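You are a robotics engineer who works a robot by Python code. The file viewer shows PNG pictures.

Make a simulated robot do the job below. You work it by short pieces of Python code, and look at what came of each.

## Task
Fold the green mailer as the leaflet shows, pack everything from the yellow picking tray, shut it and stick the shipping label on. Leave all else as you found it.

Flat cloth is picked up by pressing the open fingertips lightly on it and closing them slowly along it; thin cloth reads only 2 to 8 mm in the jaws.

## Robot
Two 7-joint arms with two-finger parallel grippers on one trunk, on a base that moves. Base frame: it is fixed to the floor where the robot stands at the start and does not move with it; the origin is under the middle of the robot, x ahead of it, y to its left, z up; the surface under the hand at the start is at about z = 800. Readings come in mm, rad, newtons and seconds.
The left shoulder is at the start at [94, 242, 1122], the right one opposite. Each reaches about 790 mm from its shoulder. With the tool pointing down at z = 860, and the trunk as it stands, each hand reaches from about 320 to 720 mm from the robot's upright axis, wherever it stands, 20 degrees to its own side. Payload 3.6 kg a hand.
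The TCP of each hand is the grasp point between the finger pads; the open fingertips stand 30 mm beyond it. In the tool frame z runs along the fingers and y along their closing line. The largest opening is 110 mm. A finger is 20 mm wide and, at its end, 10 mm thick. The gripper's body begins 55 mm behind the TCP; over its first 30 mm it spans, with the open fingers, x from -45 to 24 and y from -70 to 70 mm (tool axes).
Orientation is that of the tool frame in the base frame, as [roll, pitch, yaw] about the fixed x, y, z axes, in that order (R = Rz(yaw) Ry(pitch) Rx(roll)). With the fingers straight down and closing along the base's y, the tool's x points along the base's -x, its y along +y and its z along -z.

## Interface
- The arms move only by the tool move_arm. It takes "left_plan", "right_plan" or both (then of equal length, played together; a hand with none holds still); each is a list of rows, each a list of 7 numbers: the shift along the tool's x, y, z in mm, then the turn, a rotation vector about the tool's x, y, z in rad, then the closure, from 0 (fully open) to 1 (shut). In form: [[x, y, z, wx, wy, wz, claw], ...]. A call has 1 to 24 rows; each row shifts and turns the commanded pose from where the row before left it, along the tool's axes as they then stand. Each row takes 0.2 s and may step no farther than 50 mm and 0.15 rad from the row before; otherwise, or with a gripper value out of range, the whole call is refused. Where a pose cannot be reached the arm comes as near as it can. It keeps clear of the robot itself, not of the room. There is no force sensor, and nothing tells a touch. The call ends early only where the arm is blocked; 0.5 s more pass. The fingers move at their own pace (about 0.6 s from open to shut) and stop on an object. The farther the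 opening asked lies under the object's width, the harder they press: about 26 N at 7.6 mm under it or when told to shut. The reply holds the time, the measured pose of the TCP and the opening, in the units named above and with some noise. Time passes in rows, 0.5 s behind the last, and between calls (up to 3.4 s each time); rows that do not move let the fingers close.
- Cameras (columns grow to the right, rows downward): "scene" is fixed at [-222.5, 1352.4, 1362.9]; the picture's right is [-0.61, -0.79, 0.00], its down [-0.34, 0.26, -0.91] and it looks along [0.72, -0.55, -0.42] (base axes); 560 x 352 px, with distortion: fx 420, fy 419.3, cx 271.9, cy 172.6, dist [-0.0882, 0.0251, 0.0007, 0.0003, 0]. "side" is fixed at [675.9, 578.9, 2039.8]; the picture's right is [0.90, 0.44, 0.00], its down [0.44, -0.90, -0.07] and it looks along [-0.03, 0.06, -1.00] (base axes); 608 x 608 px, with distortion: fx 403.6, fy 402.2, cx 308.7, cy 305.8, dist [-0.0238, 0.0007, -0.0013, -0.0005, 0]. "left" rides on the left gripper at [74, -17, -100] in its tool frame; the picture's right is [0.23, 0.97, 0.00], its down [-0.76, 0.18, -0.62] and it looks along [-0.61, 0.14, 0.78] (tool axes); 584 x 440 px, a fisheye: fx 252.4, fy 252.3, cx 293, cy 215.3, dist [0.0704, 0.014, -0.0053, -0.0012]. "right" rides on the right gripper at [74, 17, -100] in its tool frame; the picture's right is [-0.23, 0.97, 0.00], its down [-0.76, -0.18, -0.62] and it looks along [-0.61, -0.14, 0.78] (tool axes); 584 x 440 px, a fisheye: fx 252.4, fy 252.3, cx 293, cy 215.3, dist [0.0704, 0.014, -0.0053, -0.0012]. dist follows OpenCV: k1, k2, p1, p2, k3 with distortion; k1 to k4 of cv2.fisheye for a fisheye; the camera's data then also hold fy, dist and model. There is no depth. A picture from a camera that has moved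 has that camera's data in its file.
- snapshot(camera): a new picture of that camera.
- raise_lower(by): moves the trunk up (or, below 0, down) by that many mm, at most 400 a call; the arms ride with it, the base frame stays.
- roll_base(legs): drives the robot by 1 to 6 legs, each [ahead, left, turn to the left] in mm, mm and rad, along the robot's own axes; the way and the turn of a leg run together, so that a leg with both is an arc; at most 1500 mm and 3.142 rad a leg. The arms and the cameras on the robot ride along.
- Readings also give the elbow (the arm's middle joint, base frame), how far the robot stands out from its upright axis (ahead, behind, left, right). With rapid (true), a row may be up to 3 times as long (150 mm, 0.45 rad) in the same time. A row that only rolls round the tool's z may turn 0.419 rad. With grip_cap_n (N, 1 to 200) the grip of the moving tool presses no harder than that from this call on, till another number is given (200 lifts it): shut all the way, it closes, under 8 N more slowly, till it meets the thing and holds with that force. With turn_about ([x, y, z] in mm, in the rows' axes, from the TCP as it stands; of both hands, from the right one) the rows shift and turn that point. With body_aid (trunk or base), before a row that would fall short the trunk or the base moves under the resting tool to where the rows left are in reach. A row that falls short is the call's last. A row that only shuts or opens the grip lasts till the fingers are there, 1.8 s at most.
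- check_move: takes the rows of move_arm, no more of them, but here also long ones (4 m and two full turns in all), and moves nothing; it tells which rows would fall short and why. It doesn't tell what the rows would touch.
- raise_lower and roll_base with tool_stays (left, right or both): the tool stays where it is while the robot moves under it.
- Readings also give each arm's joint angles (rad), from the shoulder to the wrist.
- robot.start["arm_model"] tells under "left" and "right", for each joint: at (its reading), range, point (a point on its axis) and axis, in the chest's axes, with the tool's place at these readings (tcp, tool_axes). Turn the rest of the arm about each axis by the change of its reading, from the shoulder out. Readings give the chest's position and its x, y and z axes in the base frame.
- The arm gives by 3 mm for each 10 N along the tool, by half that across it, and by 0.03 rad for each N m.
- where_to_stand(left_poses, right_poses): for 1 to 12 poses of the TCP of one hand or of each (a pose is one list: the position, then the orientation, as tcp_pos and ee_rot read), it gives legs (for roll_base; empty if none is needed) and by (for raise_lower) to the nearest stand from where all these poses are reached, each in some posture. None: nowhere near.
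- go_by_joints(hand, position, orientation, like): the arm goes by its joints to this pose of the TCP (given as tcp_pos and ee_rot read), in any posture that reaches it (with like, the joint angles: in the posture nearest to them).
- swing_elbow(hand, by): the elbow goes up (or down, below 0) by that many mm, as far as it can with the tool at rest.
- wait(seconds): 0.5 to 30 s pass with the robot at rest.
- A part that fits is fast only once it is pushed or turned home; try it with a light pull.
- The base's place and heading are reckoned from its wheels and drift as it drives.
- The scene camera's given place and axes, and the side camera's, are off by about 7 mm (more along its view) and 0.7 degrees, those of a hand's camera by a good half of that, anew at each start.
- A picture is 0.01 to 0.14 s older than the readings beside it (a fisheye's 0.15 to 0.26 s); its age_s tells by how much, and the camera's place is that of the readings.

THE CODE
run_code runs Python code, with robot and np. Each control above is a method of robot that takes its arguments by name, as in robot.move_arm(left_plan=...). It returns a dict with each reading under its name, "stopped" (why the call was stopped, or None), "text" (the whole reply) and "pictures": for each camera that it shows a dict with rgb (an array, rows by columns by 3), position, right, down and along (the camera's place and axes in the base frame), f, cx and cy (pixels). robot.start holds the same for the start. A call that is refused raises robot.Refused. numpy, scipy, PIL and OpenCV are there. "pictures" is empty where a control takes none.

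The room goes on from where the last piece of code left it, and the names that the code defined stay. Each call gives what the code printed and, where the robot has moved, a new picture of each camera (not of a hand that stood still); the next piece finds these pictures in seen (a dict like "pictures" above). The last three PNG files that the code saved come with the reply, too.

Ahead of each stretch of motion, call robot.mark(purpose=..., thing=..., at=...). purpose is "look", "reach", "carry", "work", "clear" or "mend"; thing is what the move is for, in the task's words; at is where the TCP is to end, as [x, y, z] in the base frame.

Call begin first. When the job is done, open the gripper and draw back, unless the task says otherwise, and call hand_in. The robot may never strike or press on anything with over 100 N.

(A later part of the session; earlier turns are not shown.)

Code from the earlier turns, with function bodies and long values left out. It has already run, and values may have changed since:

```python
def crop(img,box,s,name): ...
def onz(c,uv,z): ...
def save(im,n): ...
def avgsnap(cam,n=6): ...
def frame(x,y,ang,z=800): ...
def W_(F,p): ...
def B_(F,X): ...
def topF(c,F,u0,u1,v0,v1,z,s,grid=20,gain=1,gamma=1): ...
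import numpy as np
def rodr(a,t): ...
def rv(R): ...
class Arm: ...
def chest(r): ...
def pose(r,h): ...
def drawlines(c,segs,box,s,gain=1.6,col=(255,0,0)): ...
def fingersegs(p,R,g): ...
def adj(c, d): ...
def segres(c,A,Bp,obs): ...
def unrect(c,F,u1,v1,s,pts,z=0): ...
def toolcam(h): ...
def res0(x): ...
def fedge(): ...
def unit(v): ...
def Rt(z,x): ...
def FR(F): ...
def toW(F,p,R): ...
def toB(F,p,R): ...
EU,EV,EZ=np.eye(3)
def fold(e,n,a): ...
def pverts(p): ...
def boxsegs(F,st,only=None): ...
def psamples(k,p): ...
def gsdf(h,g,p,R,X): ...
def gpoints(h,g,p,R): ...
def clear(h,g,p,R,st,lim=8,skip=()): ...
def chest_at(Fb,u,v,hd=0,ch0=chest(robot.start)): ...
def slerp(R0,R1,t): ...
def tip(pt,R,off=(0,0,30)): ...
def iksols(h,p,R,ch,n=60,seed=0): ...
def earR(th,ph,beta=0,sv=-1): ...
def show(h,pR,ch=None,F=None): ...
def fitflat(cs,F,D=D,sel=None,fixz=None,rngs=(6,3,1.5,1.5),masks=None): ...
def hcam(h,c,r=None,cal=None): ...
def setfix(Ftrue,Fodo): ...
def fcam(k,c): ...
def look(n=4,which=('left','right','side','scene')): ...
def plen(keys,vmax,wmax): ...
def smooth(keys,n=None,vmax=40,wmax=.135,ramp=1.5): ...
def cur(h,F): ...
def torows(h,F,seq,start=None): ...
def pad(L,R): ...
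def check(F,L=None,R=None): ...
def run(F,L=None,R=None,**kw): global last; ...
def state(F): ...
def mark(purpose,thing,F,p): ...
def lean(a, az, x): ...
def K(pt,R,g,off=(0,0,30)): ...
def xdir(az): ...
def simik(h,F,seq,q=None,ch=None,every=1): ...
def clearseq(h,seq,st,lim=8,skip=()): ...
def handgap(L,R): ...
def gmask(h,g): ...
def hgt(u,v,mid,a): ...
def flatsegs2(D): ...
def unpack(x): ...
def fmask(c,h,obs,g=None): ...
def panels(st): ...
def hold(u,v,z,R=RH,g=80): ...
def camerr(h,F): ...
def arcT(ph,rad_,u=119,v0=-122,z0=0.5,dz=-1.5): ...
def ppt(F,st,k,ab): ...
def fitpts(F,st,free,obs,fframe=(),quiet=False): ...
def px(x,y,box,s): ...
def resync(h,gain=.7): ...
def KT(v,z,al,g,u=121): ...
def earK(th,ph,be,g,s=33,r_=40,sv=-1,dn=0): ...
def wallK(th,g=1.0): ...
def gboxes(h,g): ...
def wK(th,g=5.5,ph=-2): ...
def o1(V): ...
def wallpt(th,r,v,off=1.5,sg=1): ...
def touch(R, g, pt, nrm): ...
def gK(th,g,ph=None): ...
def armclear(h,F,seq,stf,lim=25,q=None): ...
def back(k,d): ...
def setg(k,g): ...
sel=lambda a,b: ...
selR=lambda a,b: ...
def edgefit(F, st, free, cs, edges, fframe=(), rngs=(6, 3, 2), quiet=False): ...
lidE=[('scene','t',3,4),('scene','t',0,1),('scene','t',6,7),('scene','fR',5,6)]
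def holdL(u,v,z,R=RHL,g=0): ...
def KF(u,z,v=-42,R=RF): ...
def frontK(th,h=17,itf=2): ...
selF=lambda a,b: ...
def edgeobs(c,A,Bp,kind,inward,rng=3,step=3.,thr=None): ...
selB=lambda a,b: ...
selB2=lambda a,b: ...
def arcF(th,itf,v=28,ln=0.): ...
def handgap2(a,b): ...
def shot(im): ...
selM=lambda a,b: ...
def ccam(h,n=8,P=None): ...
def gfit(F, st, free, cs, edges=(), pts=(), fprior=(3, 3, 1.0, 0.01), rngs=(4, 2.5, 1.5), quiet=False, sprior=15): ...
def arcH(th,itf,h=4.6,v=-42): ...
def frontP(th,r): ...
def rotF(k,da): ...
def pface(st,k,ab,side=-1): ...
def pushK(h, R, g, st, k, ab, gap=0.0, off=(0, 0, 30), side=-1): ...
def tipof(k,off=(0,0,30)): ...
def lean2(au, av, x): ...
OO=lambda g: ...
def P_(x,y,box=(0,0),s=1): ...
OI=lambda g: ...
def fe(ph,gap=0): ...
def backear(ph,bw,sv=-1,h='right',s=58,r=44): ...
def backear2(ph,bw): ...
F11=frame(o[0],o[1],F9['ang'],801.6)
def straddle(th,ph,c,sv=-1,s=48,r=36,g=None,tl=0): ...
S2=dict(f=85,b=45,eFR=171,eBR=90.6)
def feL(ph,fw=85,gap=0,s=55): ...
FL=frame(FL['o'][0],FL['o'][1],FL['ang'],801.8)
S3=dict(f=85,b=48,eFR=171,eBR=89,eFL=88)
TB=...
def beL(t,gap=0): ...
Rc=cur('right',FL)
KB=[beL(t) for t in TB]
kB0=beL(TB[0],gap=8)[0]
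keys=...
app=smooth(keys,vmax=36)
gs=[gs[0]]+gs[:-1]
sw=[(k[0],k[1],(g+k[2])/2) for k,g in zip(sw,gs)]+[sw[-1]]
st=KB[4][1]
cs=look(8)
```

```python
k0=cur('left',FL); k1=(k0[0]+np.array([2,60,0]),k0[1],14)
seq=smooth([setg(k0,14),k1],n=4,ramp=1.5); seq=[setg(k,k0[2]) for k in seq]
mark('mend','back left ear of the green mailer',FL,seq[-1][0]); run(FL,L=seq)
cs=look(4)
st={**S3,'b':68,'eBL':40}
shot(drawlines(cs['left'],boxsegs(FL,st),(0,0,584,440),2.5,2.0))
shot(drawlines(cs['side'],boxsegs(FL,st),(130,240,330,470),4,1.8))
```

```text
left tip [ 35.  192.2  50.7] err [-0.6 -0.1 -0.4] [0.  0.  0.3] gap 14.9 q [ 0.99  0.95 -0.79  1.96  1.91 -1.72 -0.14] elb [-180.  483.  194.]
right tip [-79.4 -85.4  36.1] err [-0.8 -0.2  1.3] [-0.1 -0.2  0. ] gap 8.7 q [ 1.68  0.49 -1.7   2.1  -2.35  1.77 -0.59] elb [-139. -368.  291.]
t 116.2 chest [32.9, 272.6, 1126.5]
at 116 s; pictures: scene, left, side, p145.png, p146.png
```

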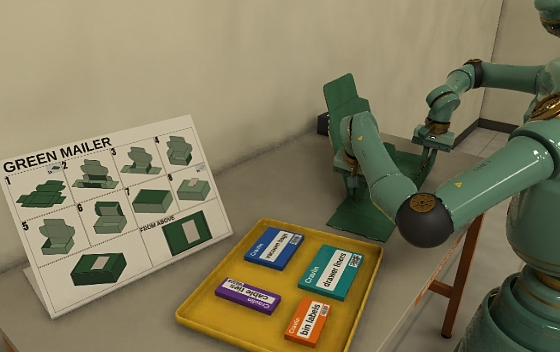

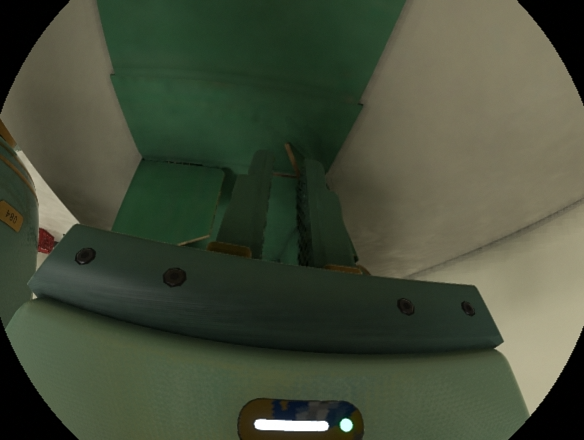

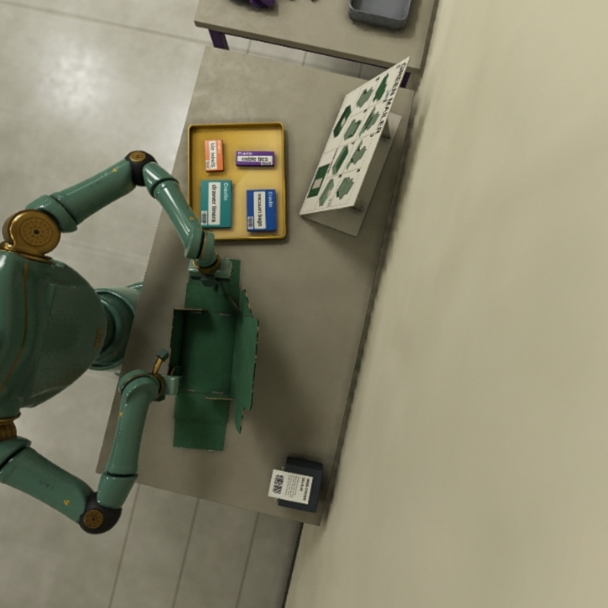

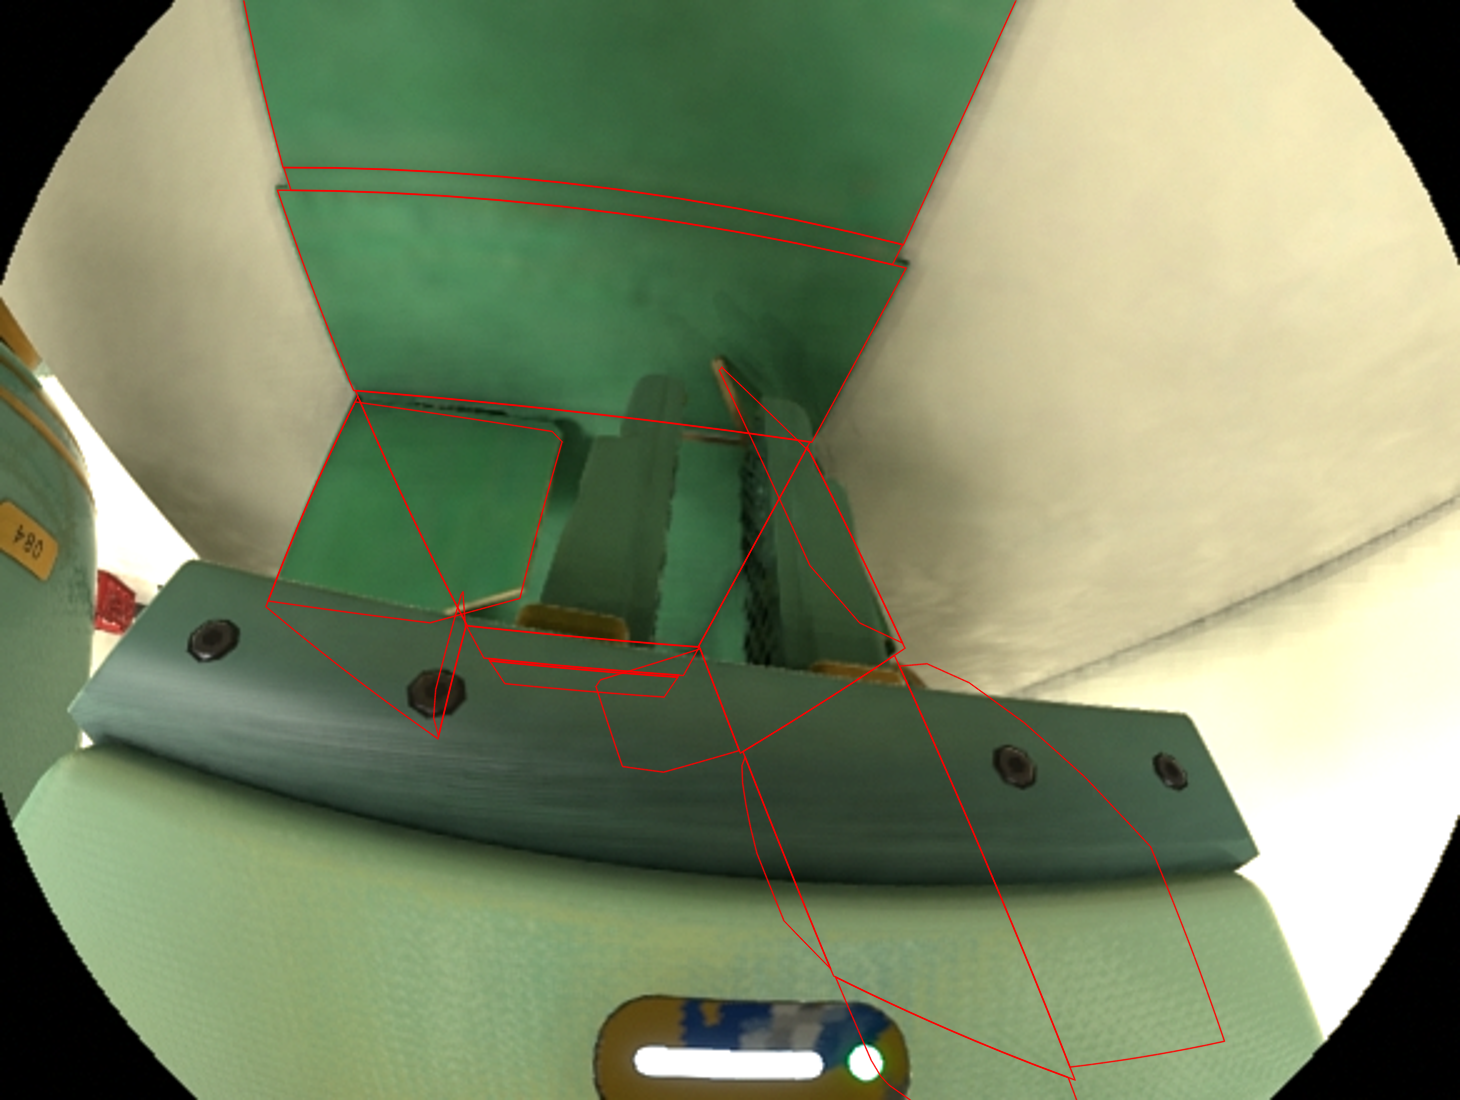

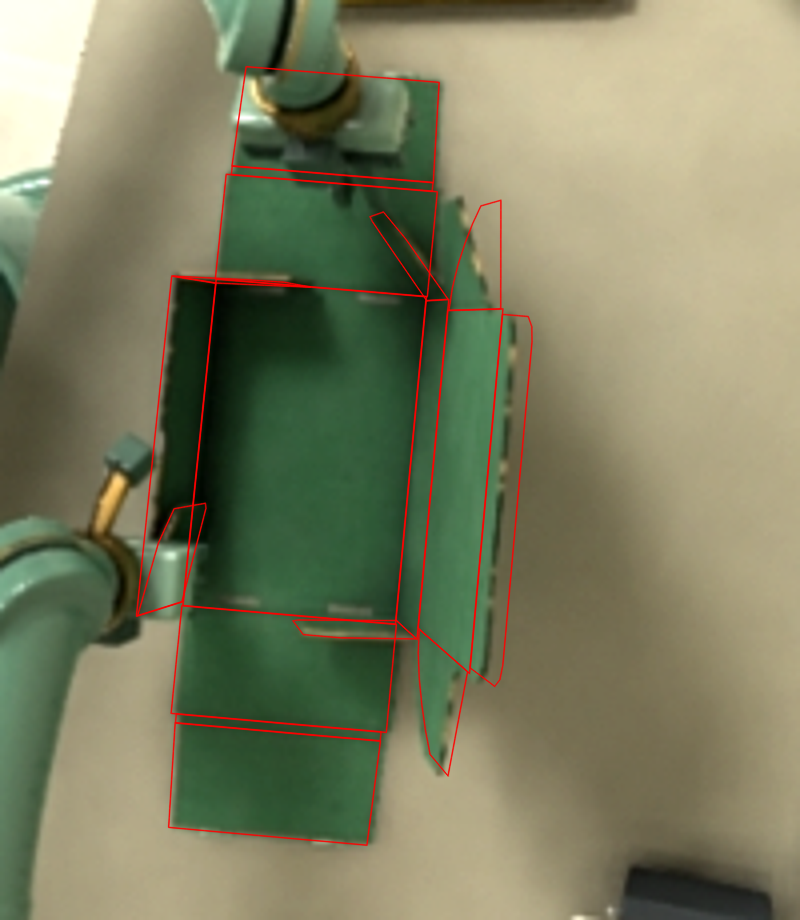

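```python
S4=dict(f=85,b=71,eFR=171,eBR=88,eFL=86,eBL=38,fL=22)
g=14.7
TB=[(38,71,-6,30),(60,70,-16,28),(90,68,-22,24),(120,65,-22,20),(150,61,-17,16),(171,55,-11,14)]
def beL2(t,gap=0,s=58,r=31):
    ph,bw,au,av=t; st={**S4,'b':bw,'eBL':ph}; return pushK('left',lean2(au,av,EV),g,st,'eBL',(s,r),off=OI(g),gap=gap),st
KB=[beL2(t) for t in TB]
for t,(k,st) in zip(TB,KB): print(t[:2],tipof(k,OI(g)),clear('left',g,k[0],k[1],st,lim=22),'| wall 76:',clear('left',g,k[0],k[1],{**st,'b':76},lim=12,skip=('eBL','b')),min(handgap2(k,Rc).values()))
k0=cur('left',FL); print(tipof(k0,OI(g)))
keys=[k0,K([62,204,44],lean2(-4,28,EV),g,OI(g)),K([76,194,38],lean2(-4,30,EV),g,OI(g))]+[k for k,_ in KB]
seq=[setg(k,k0[2]) for k in smooth(keys,vmax=26)]
for s_ in seq: print(tipof(s_,OI(g)),clear('left',g,s_[0],s_[1],S4,lim=10))
check(FL,L=seq); q=simik('left',FL,seq,every=4)
```

```text
(38, 71) [ 79.5 185.8  32.4] ['eBL:tip-:0'] | wall 76: [] 191
(60, 70) [ 55.1 170.2  41.5] ['eBL:tip-:0', 'fL:body:22'] | wall 76: ['fL:body:11'] 160
(90, 68) [ 39.1 132.4  49.5] ['eFL:fing-:6', 'eBL:tip-:0'] | wall 76: ['eFL:fing-:6'] 112
(120, 65) [45.4 99.7 50. ] ['eFL:fing-:8', 'eBL:tip+:0'] | wall 76: ['eFL:fing-:8'] 76
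(150, 61) [66.7 74.6 42.6] ['eFL:body:12', 'eBL:tip+:0'] | wall 76: ['eFL:body:12', 'fL:body:9'] 60
(171, 55) [87.9 65.4 32.3] ['b:tip+:8', 'eBL:tip+:0'] | wall 76: ['lid:body:-13', 'fL:body:-6'] 64
[ 47.9 192.2  52.2]
[ 52.6 199.6  49.1] ['eBL:tip+:7']
[ 70.3 200.   41. ] ['eBL:tip-:7']
[ 79.  183.3  32.9] ['eBL:tip-:-1']
[ 59.6 173.7  39.6] ['eBL:tip+:-5']
[ 46.5 158.   45. ] ['eBL:tip+:4']
[ 39.2 136.3  49.1] ['eFL:fing-:10']
[ 41.4 114.   50. ] ['eFL:fing-:4']
[48.1 93.4 49.1] []
[63.5 76.8 43.7] []
[81.1 67.3 35.7] ['b:tip+:5', 'lid:body:2', 'fL:body:2']
[87.9 65.4 32.3] ['b:tip+:-1', 'lid:body:-6', 'fL:body:-1']
left 11 rows, max step 25.2 0.122
every row is in reach
0 [ 0.97  0.96 -0.77  1.93  1.93 -1.69 -0.22] 0.0 [-183.  490.  194.]
4 [ 0.86  0.92 -0.77  2.13  1.55 -1.53 -0.15] 0.0 [-192.  482.  170.]
8 [ 1.1   0.6  -1.01  1.99  1.5  -1.86  0.21] 0.0 [-121.  393.  163.]
10 [ 1.19  0.51 -1.05  1.76  1.62 -1.88  0.16] 0.0 [-101.  365.  175.]
at 116 s; pictures: scene, side
```

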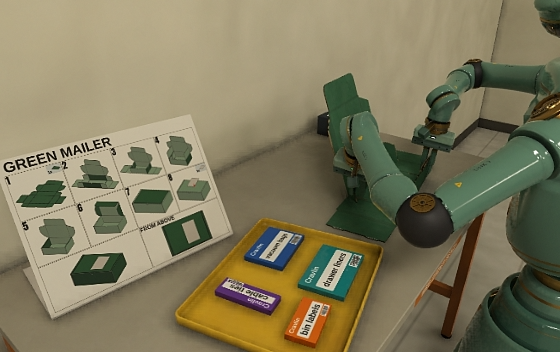

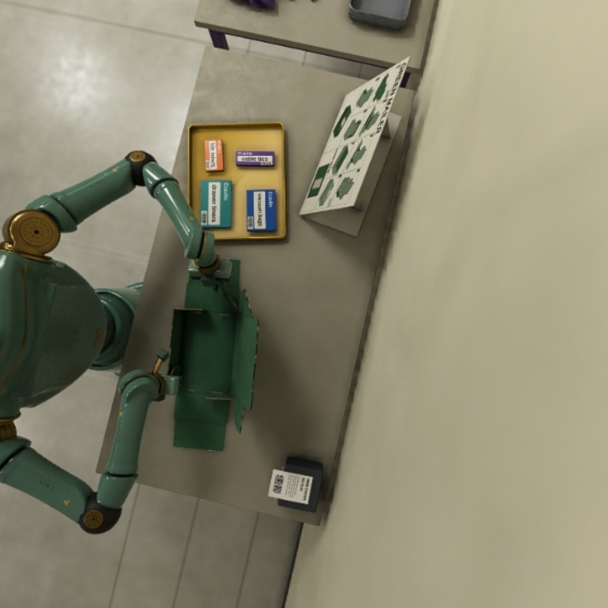

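```python
g=0
def beL2(t,gap=0,s=56,r=31):
    ph,bw,au,av=t; st={**S4,'b':bw,'eBL':ph}; return pushK('left',lean2(au,av,EV),0,st,'eBL',(s,r),gap=gap),st
TB=[(38,71,-6,30),(60,70,-15,28),(90,68,-19,24),(120,65,-20,20),(150,61,-17,16),(171,55,-12,14)]
KB=[beL2(t) for t in TB]
for t,(k,st) in zip(TB,KB): print(t[:2],tipof(k),clear('left',g,k[0],k[1],st,lim=16),'| wall 76:',clear('left',g,k[0],k[1],{**st,'b':76},lim=8,skip=('eBL','b')))
keys=[k0,K([56,203,45],lean2(-4,28,EV),0),(KB[0][0][0]+[4,10,2],KB[0][0][1],0)]+[k for k,_ in KB]
seq=[setg(k,0) for k in smooth(keys,vmax=26)]
cl=[clear('left',0,s_[0],s_[1],S4,lim=3,skip=('eBL','b','lid','fL')) for s_ in seq]; print(cl,[clear('left',0,s_[0],s_[1],S4,lim=8) for s_ in seq[:2]])
if not any(cl):
    mark('work','back left ear of the green mailer',FL,seq[-1][0]); run(FL,L=seq)
    cs=look(4); st=KB[-1][1]
    shot(drawlines(cs['left'],boxsegs(FL,st),(0,0,584,440),2.5,2.0))
    shot(drawlines(cs['side'],boxsegs(FL,st),(130,240,330,470),4,1.8))
```

```text
(38, 71) [ 73.4 178.2  34.5] ['eBL:fing-:0', 'fL:motor:15'] | wall 76: []
(60, 70) [ 52.3 161.1  42.5] ['eBL:tip-:0', 'fL:body:8'] | wall 76: ['fL:body:1']
(90, 68) [ 41.  132.4  48.7] ['eBL:tip-:0'] | wall 76: ['fL:body:7']
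(120, 65) [ 46.1 102.4  49.6] ['eBL:tip+:0'] | wall 76: []
(150, 61) [64.9 78.1 43.5] ['eBL:tip+:0'] | wall 76: ['lid:body:5', 'fL:body:1']
(171, 55) [85.5 67.9 33.9] ['b:tip+:7', 'eBL:tip+:0'] | wall 76: ['lid:body:-18', 'fL:body:-9']
[[], [], [], [], [], [], [], [], [], [], []] [['eBL:tip+:5'], []]
left tip [86.  68.2 34.4] err [0.5 0.2 0.5] [ 0.2  0.1 -0.2] gap 0.0 q [ 1.18  0.49 -1.    1.74  1.61 -1.91  0.13] elb [-101.  362.  172.]
right tip [-79.2 -85.5  36.1] err [-0.5 -0.3  1.3] [-0.1 -0.  -0. ] gap 8.6 q [ 1.68  0.49 -1.7   2.1  -2.35  1.76 -0.59] elb [-139. -367.  289.]
t 119.0 chest [32.8, 272.5, 1127.0]
at 119 s; pictures: scene, left, side, p147.png, p148.png
```

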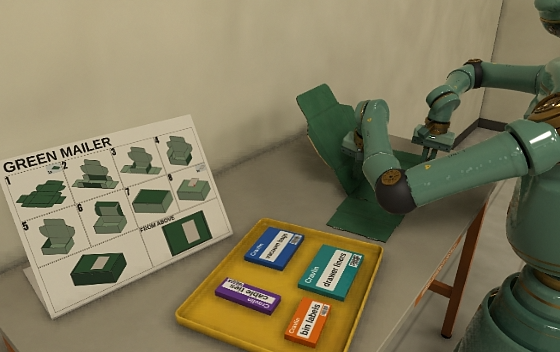

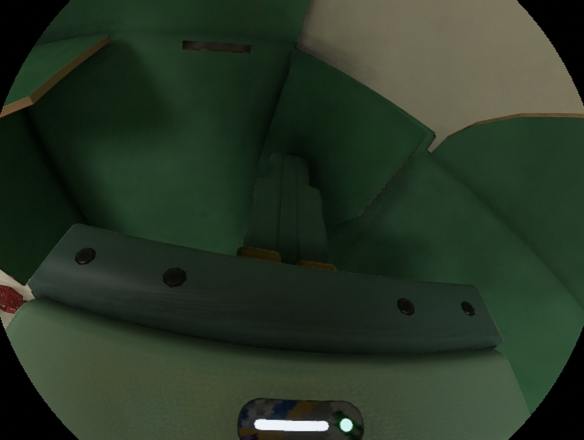

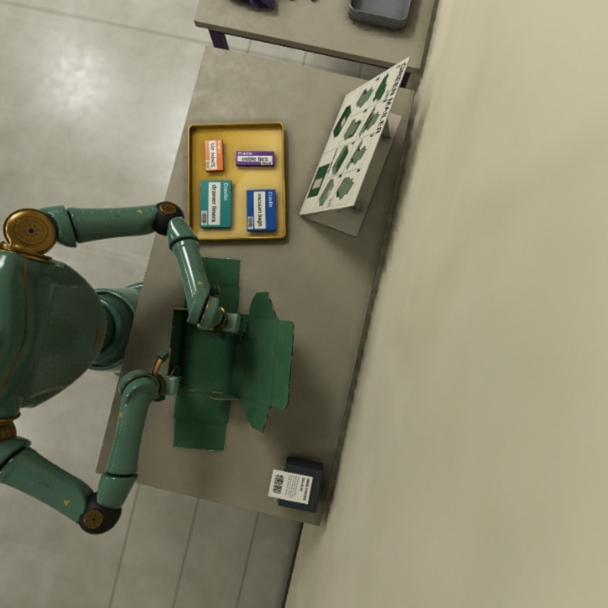

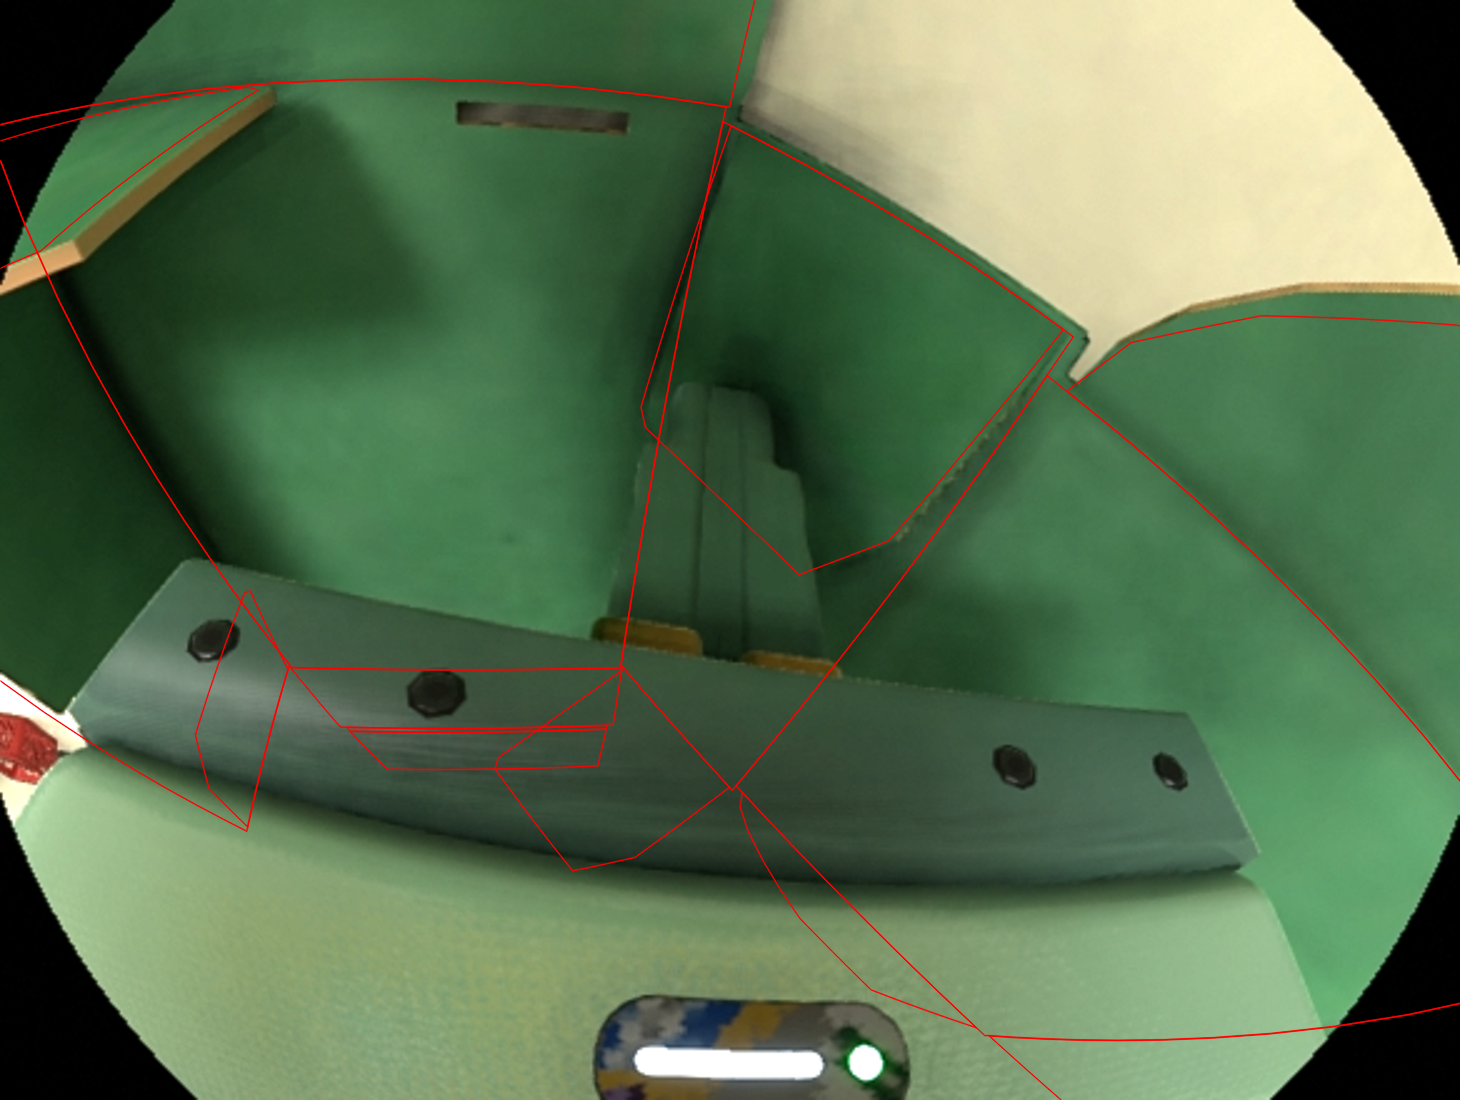

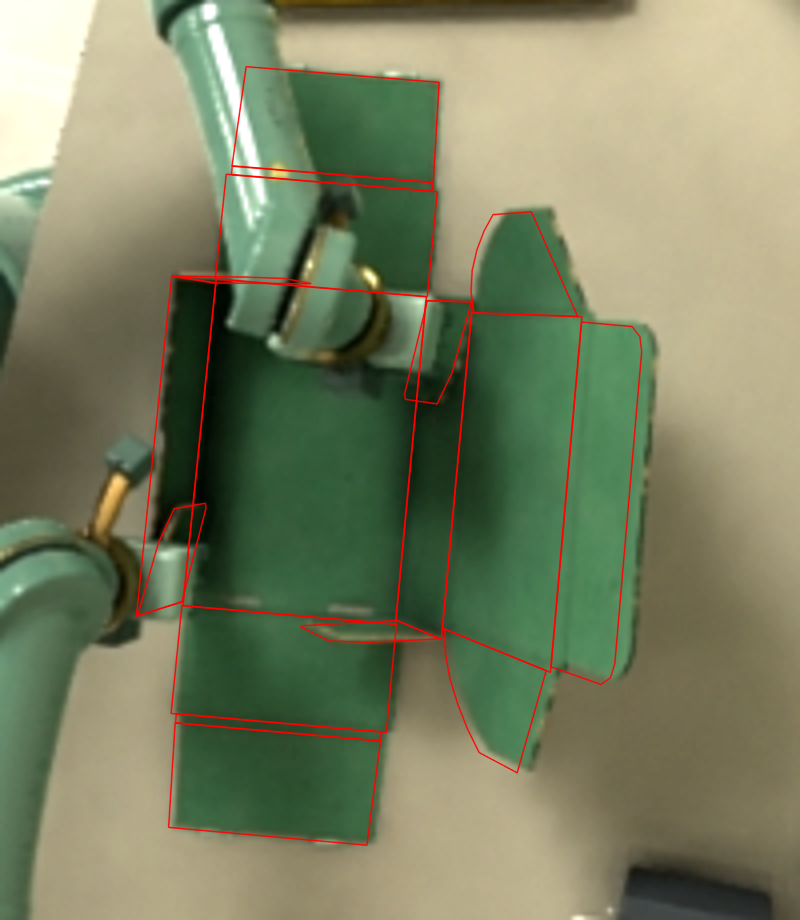

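```python
sd=cs['side']
im=topF(sd,F11,-300,480,-620,-100,-2.4,1.6,grid=50,gain=1.3)
shot(np.array(im) if not isinstance(im,np.ndarray) else im)
g=sd['rgb'].astype(float); 
pts=[]
for x in range(105,315,12):
    y0=int(472+(x-97)*52/223); col=g[y0-9:y0+10,x-1:x+2].mean((1,2)); d=np.abs(np.diff(col)); i=d.argmax(); pts.append(B_(F11,onz(sd,np.array([x,y0-9+i+.5]),799.2))[:2])
pts=np.array(pts); print(pts.round(0).tolist())
```

```text
[[[-271.0, -398.0, -2.0]], [[-234.0, -397.0, -2.0]], [[-198.0, -393.0, -2.0]], [[-159.0, -411.0, -2.0]], [[-122.0, -416.0, -2.0]], [[-85.0, -421.0, -2.0]], [[-48.0, -426.0, -2.0]], [[-11.0, -432.0, -2.0]], [[26.0, -437.0, -2.0]], [[63.0, -442.0, -2.0]], [[100.0, -448.0, -2.0]], [[136.0, -447.0, -2.0]], [[173.0, -456.0, -2.0]], [[209.0, -458.0, -2.0]], [[246.0, -464.0, -2.0]], [[279.0, -437.0, -2.0]], [[316.0, -442.0, -2.0]], [[355.0, -480.0, -2.0]]]
at 119 s; pictures: p149.png
```

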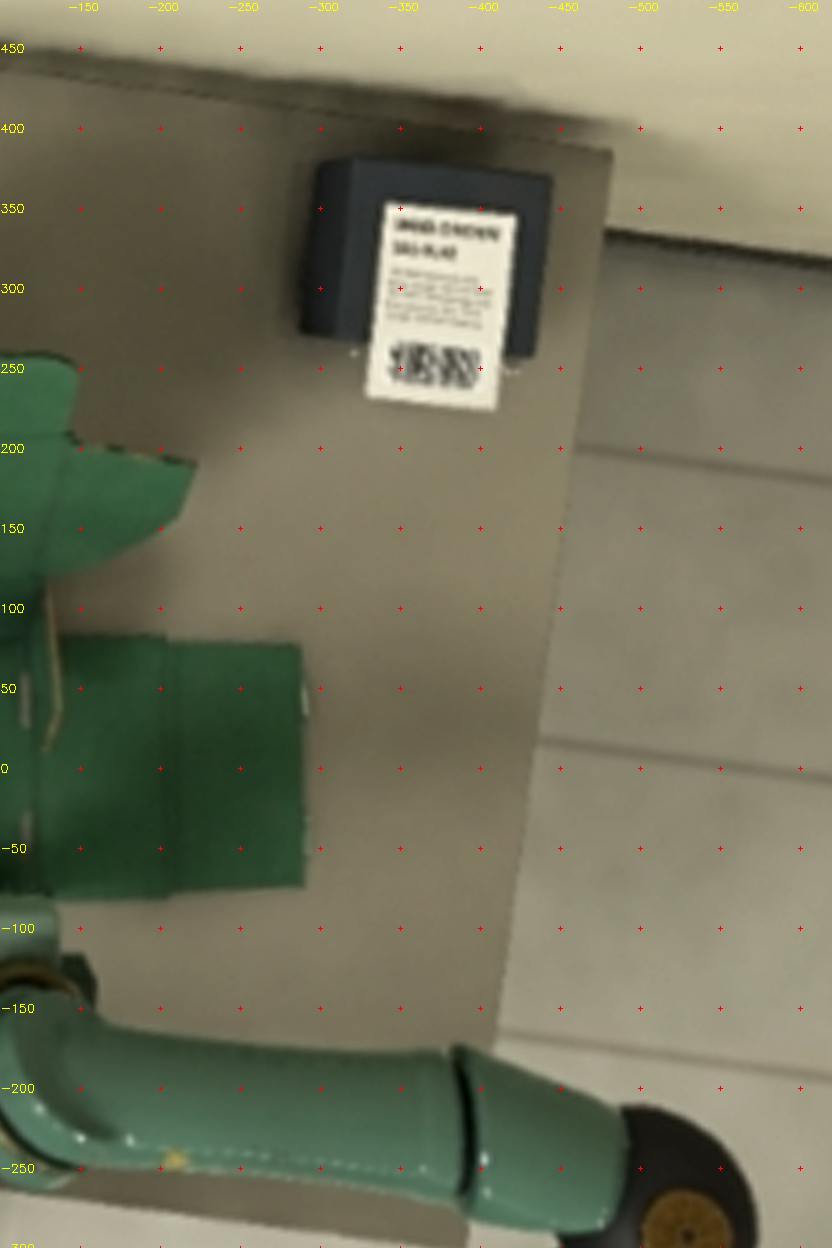

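```python
o=W_(F11,[-25,-165,0]); F12=frame(o[0],o[1],13.1,801.6)
o=W_(FL,[2.5,0,0]); FL2=frame(o[0],o[1],FL['ang'],801.6)
def reframe(k,Fa,Fb): return (*toB(Fb,*toW(Fa,k[0],k[1])),k[2])
def midframe(Fa,Fb,t):
    o=Fa['o']*(1-t)+Fb['o']*t; return frame(o[0],o[1],Fa['ang']*(1-t)+Fb['ang']*t,o[2])
def relframe(Fa,Fb,Fc):
    # Fc stands to Fb as the result does to ... (carry offset Fa->Fb over to Fc)
    o=W_(Fc,B_(Fa,Fb['o'])); return frame(o[0],o[1],Fc['ang']+Fb['ang']-Fa['ang'],o[2])
S5=dict(f=85,b=54,eFR=171,eBR=88,eFL=88,eBL=88,fL=24)
kPre=K([91,122,106],lean2(0,0,EV),110,OI(110))
keys=[cur('left',FL2)]+[beL2(t)[0] for t in ((150,56,-15,15),(120,57,-12,14),(90,57,-8,12))]+[K([53,143,78],lean2(-5,9,EV),0),K([50,140,112],lean2(-2,4,EV),40),kPre]
Lr=smooth(keys,vmax=26); n=len(Lr)
for i,s_ in enumerate(Lr): print(tipof(s_),round(s_[2]),clear('left',s_[2],s_[0],s_[1],{**S5,'eBL':171 if i<4 else 86},lim=12))
t=np.arange(1,n+1)/n; t=t*t*(3-2*t)
FL12=relframe(F11,FL2,F12)
kR=cur('right',F11)
Rs=[reframe(kR,midframe(F11,F12,x),F11) for x in t]; Ls=[reframe(k,midframe(FL2,FL12,x),F11) for k,x in zip(Lr,t)]
check(F11,L=Ls,R=Rs); print(handgap(Ls,Rs)); simik('left',F11,Ls,every=6); simik('right',F11,Rs,every=6)
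```

```text
[76.9 71.3 38.6] 0 ['eBL:tip+:11']
[60.7 87.  49.5] 0 []
[ 52.8 110.8  54.5] 0 []
[ 51.2 134.7  56.6] 0 []
[ 52.8 143.2  82. ] 4 ['eBL:tip-:5']
[ 50.7 141.1 110.2] 33 []
[ 38.9 129.3 109.9] 89 []
[ 31. 122. 106.] 110 []
left 8 rows, max step 42.6 0.076
right 8 rows, max step 28.8 0.025
every row is in reach
[69, 77, 91, 110, 117, 111, 93, 82]
0 [ 1.18  0.5  -1.02  1.78  1.59 -1.9   0.16] 0.0 [-110.  365.  172.]
6 [ 1.64  0.14 -1.36  1.45  2.14 -2.13  0.42] 0.0 [-55. 247. 286.]
7 [ 1.67  0.1  -1.41  1.42  2.16 -2.11  0.43] 0.0 [-55. 231. 291.]
0 [ 1.7   0.51 -1.72  2.11 -2.33  1.73 -0.57] 0.0 [-145. -374.  296.]
6 [ 1.81  1.   -1.87  2.33 -2.3   1.61 -0.67] 0.0 [-251. -485.  319.]
7 [ 1.81  1.03 -1.87  2.33 -2.3   1.61 -0.68] 0.0 [-258. -489.  319.]
at 119 s; pictures: scene, side
```

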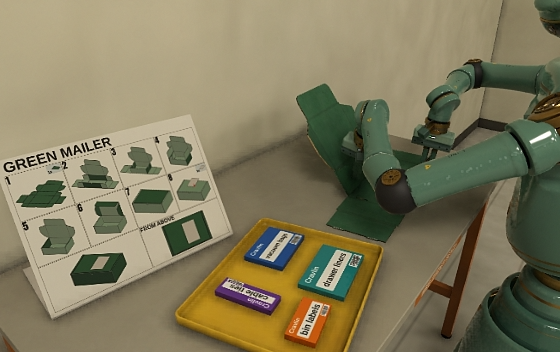

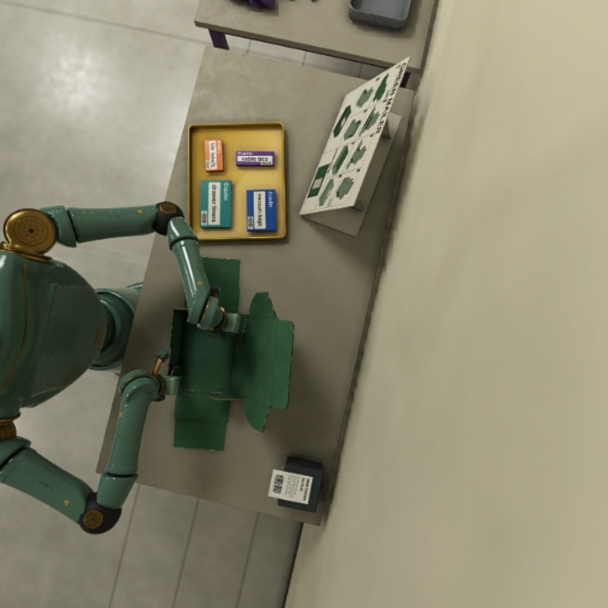

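```python
Lr=smooth(keys,n=10); n=10
t=np.arange(1,n+1)/n; t=t*t*(3-2*t)
Rs=[reframe(kR,midframe(F11,F12,x),F11) for x in t]; Ls=[reframe(k,midframe(FL2,FL12,x),F11) for k,x in zip(Lr,t)]
mark('carry','green mailer',F11,Rs[-1][0]); run(F11,L=Ls,R=Rs); state(F12)
cs=look(4)
shot(drawlines(cs['left'],boxsegs(F12,S5),(0,0,584,440),2.5,2.0))
shot(drawlines(cs['side'],boxsegs(F12,S5),(130,290,330,520),4,1.8))
```

```text
left tip [ 20.5 -46.7 104.4] err [ 1.2 -0.7 -1.6] [0.2 0.3 0.2] gap 109.6 q [ 1.59  0.08 -1.31  1.41  2.15 -2.24  0.49] elb [-59. 225. 270.]
right tip [-117.7 -236.3   34.4] err [ 1.1  0.5 -0.6] [0.3 0.2 0.2] gap 8.6 q [ 1.7   1.04 -1.74  2.33 -2.34  1.69 -0.74] elb [-264. -489.  299.]
t 121.5 chest [32.3, 272.6, 1127.2]
left tip [ 28.9 123.4 104.4] err [ 1.3 -0.5 -1.6] [0.1 0.3 0.2] gap 109.6 q [ 1.59  0.08 -1.31  1.41  2.15 -2.24  0.49] elb [-87. 381. 270.]
right tip [-82.1 -83.3  34.4] err [ 1.   0.7 -0.6] [0.2 0.2 0.2] gap 8.6 q [ 1.7   1.04 -1.74  2.33 -2.34  1.69 -0.74] elb [-192. -354.  299.]
t 121.5 chest [32.3, 272.6, 1127.2]
at 121 s; pictures: scene, right, left, side, p150.png, p151.png
```

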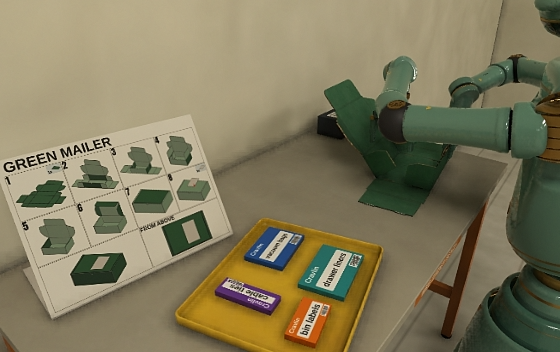

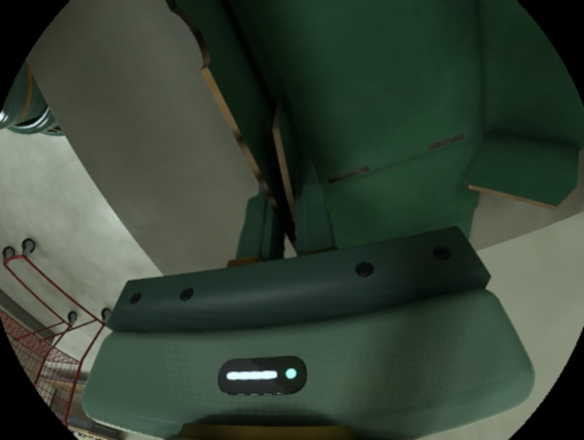

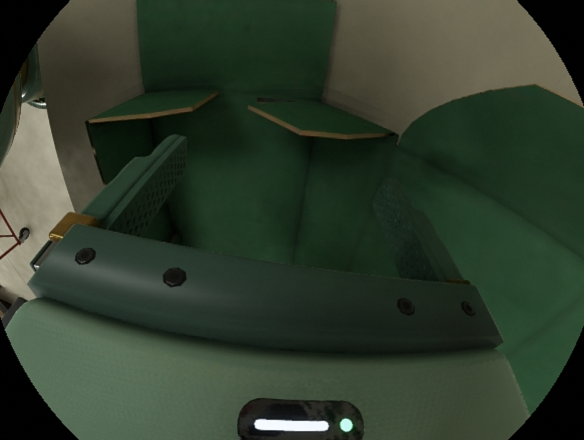

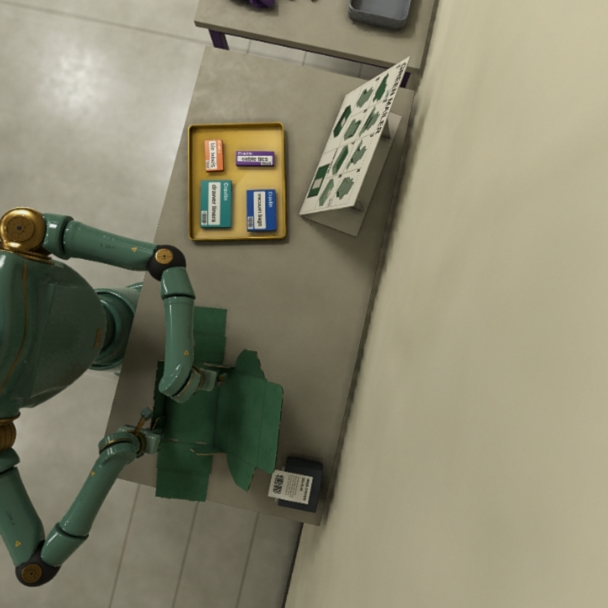

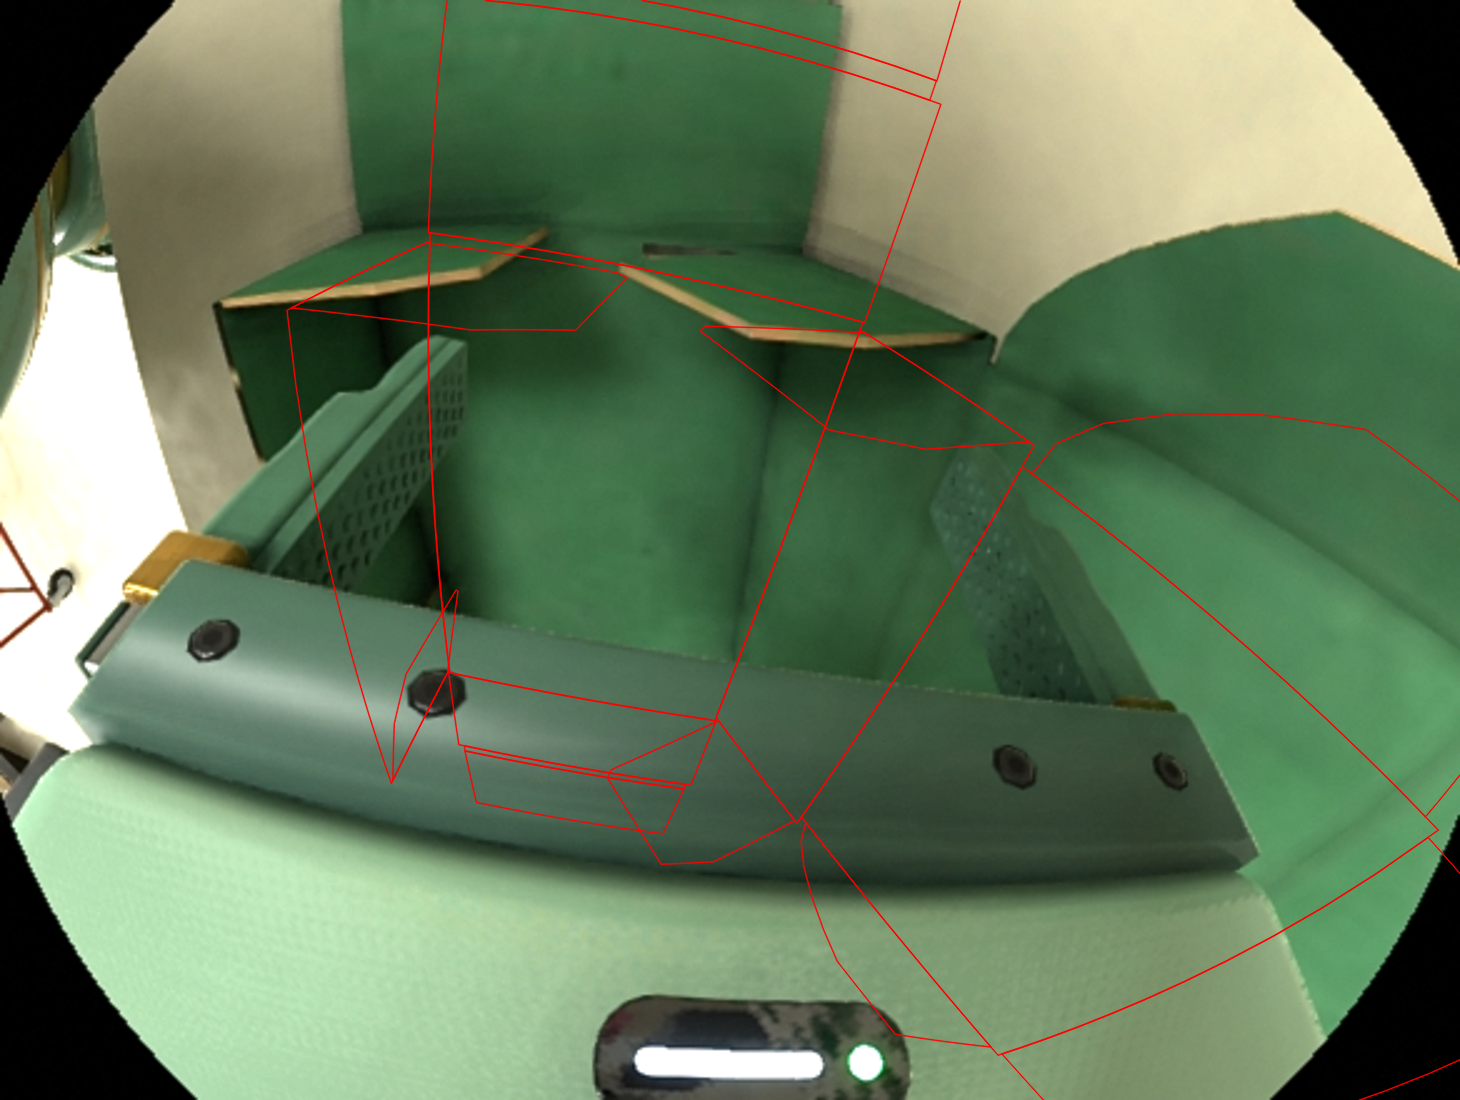

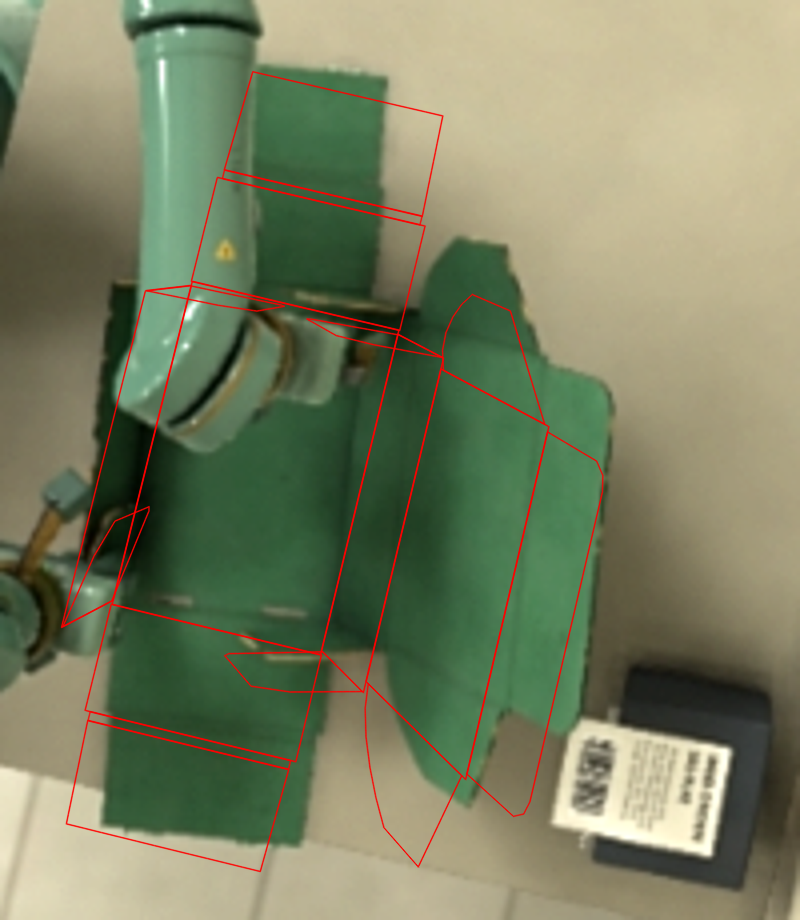

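```python
cs=look(8)
o=W_(F12,[-15,10,0]); Fq=frame(o[0],o[1],22,801.6)
ptsL=[('left','eFL',3,P_(482,273,s=2.5)),('left','eFL',2,P_(547,233,s=2.5)),('left','f',(80.2,122),P_(217,304,s=2.5)),('left','eBL',3,P_(752,332,s=2.5)),('left','eBL',4,P_(866,342,s=2.5)),('left','eBL',2,P_(621,268,s=2.5)),('left','b',(80.2,122),P_(993,337,s=2.5)),('left','sL',(0,-82),P_(361,232,s=2.5)),('left','sL',(0,82),P_(805,250,s=2.5))]
EL=[('left','sL',(3,-82),(80,-82),1),('left','sL',(3,82),(80,82),1),('left','base',(81.3,-60),(81.3,60),0)]
FLn,sL_=gfit(Fq,S5,['f','b','eFL','eBL'],cs,EL,ptsL,fprior=(15,15,5,1),rngs=(5,3,2)); print(FLn['o'],FLn['ang'])
shot(drawlines(cs['left'],boxsegs(FLn,sL_),(0,0,584,300),3,2.0))
shot(drawlines(cs['right'],boxsegs(FLn,sL_),(100,0,584,300),3.4,2.0))
shot(drawlines(cs['side'],boxsegs(FLn,sL_),(130,290,330,520),4,1.8))
print([j['range'] for j in robot.start['arm_model']['left']['joints']] if 'joints' in robot.start['arm_model']['left'] else robot.start['arm_model']['left'])
```

```text
{'f': 87.0, 'b': 50.1, 'eFL': 87.1, 'eBL': 86.5} dF [ 0.8   0.16 -1.91 -0.67] n [11, 11, 17] med 0.39 ptres [ 0.2  0.4  0.7 -0.8 -1.5 -0.3  0.1  0.   0.   0.9 -1.8 -0.7  0.3  1.9 -0.8 -2.9 -1.5  0.3]
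[443.58 239.98 800.93] 20.090300352428834
{'at': [1.73852, 1.35804, -1.05837, 2.3363, 2.85955, -2.46179, 1.99037], 'range': [[-1.15192, 2.96706], [-0.40143, 2.56563], [-2.56563, 2.56563], [0.03491, 2.51327], [-2.86234, 2.86234], [-2.86234, 2.86234], [-3.00197, 3.00197]], 'point': [[19.3, 173.5, 0.2], [19.3, 241.5, 0.2], [38.8, 333.0, 3.5], [106.3, 541.1, 29.6], [163.1, 483.3, 82.3], [241.8, 324.7, 165.9], [253.3, 324.6, 112.1]], 'axis': [[0.0, -1.0, -0.0002], [-0.1676, -0.0002, 0.9859], [-0.2081, -0.9775, -0.0355], [0.6185, -0.1033, -0.7789], [-0.4021, 0.81, -0.4268], [-0.8782, 0.352, 0.3237], [-0.2089, 0.0005, 0.9779]], 'slides': [False, False, False, False, False, False, False], 'tcp': [281.5, 324.6, -19.9], 'tool_axes': [[-0.9779, -0.0013, -0.2089], [-0.0011, 1.0, -0.0007], [0.2089, -0.0005, -0.9779]]}
at 121 s; pictures: p152.png, p153.png, p154.png
```

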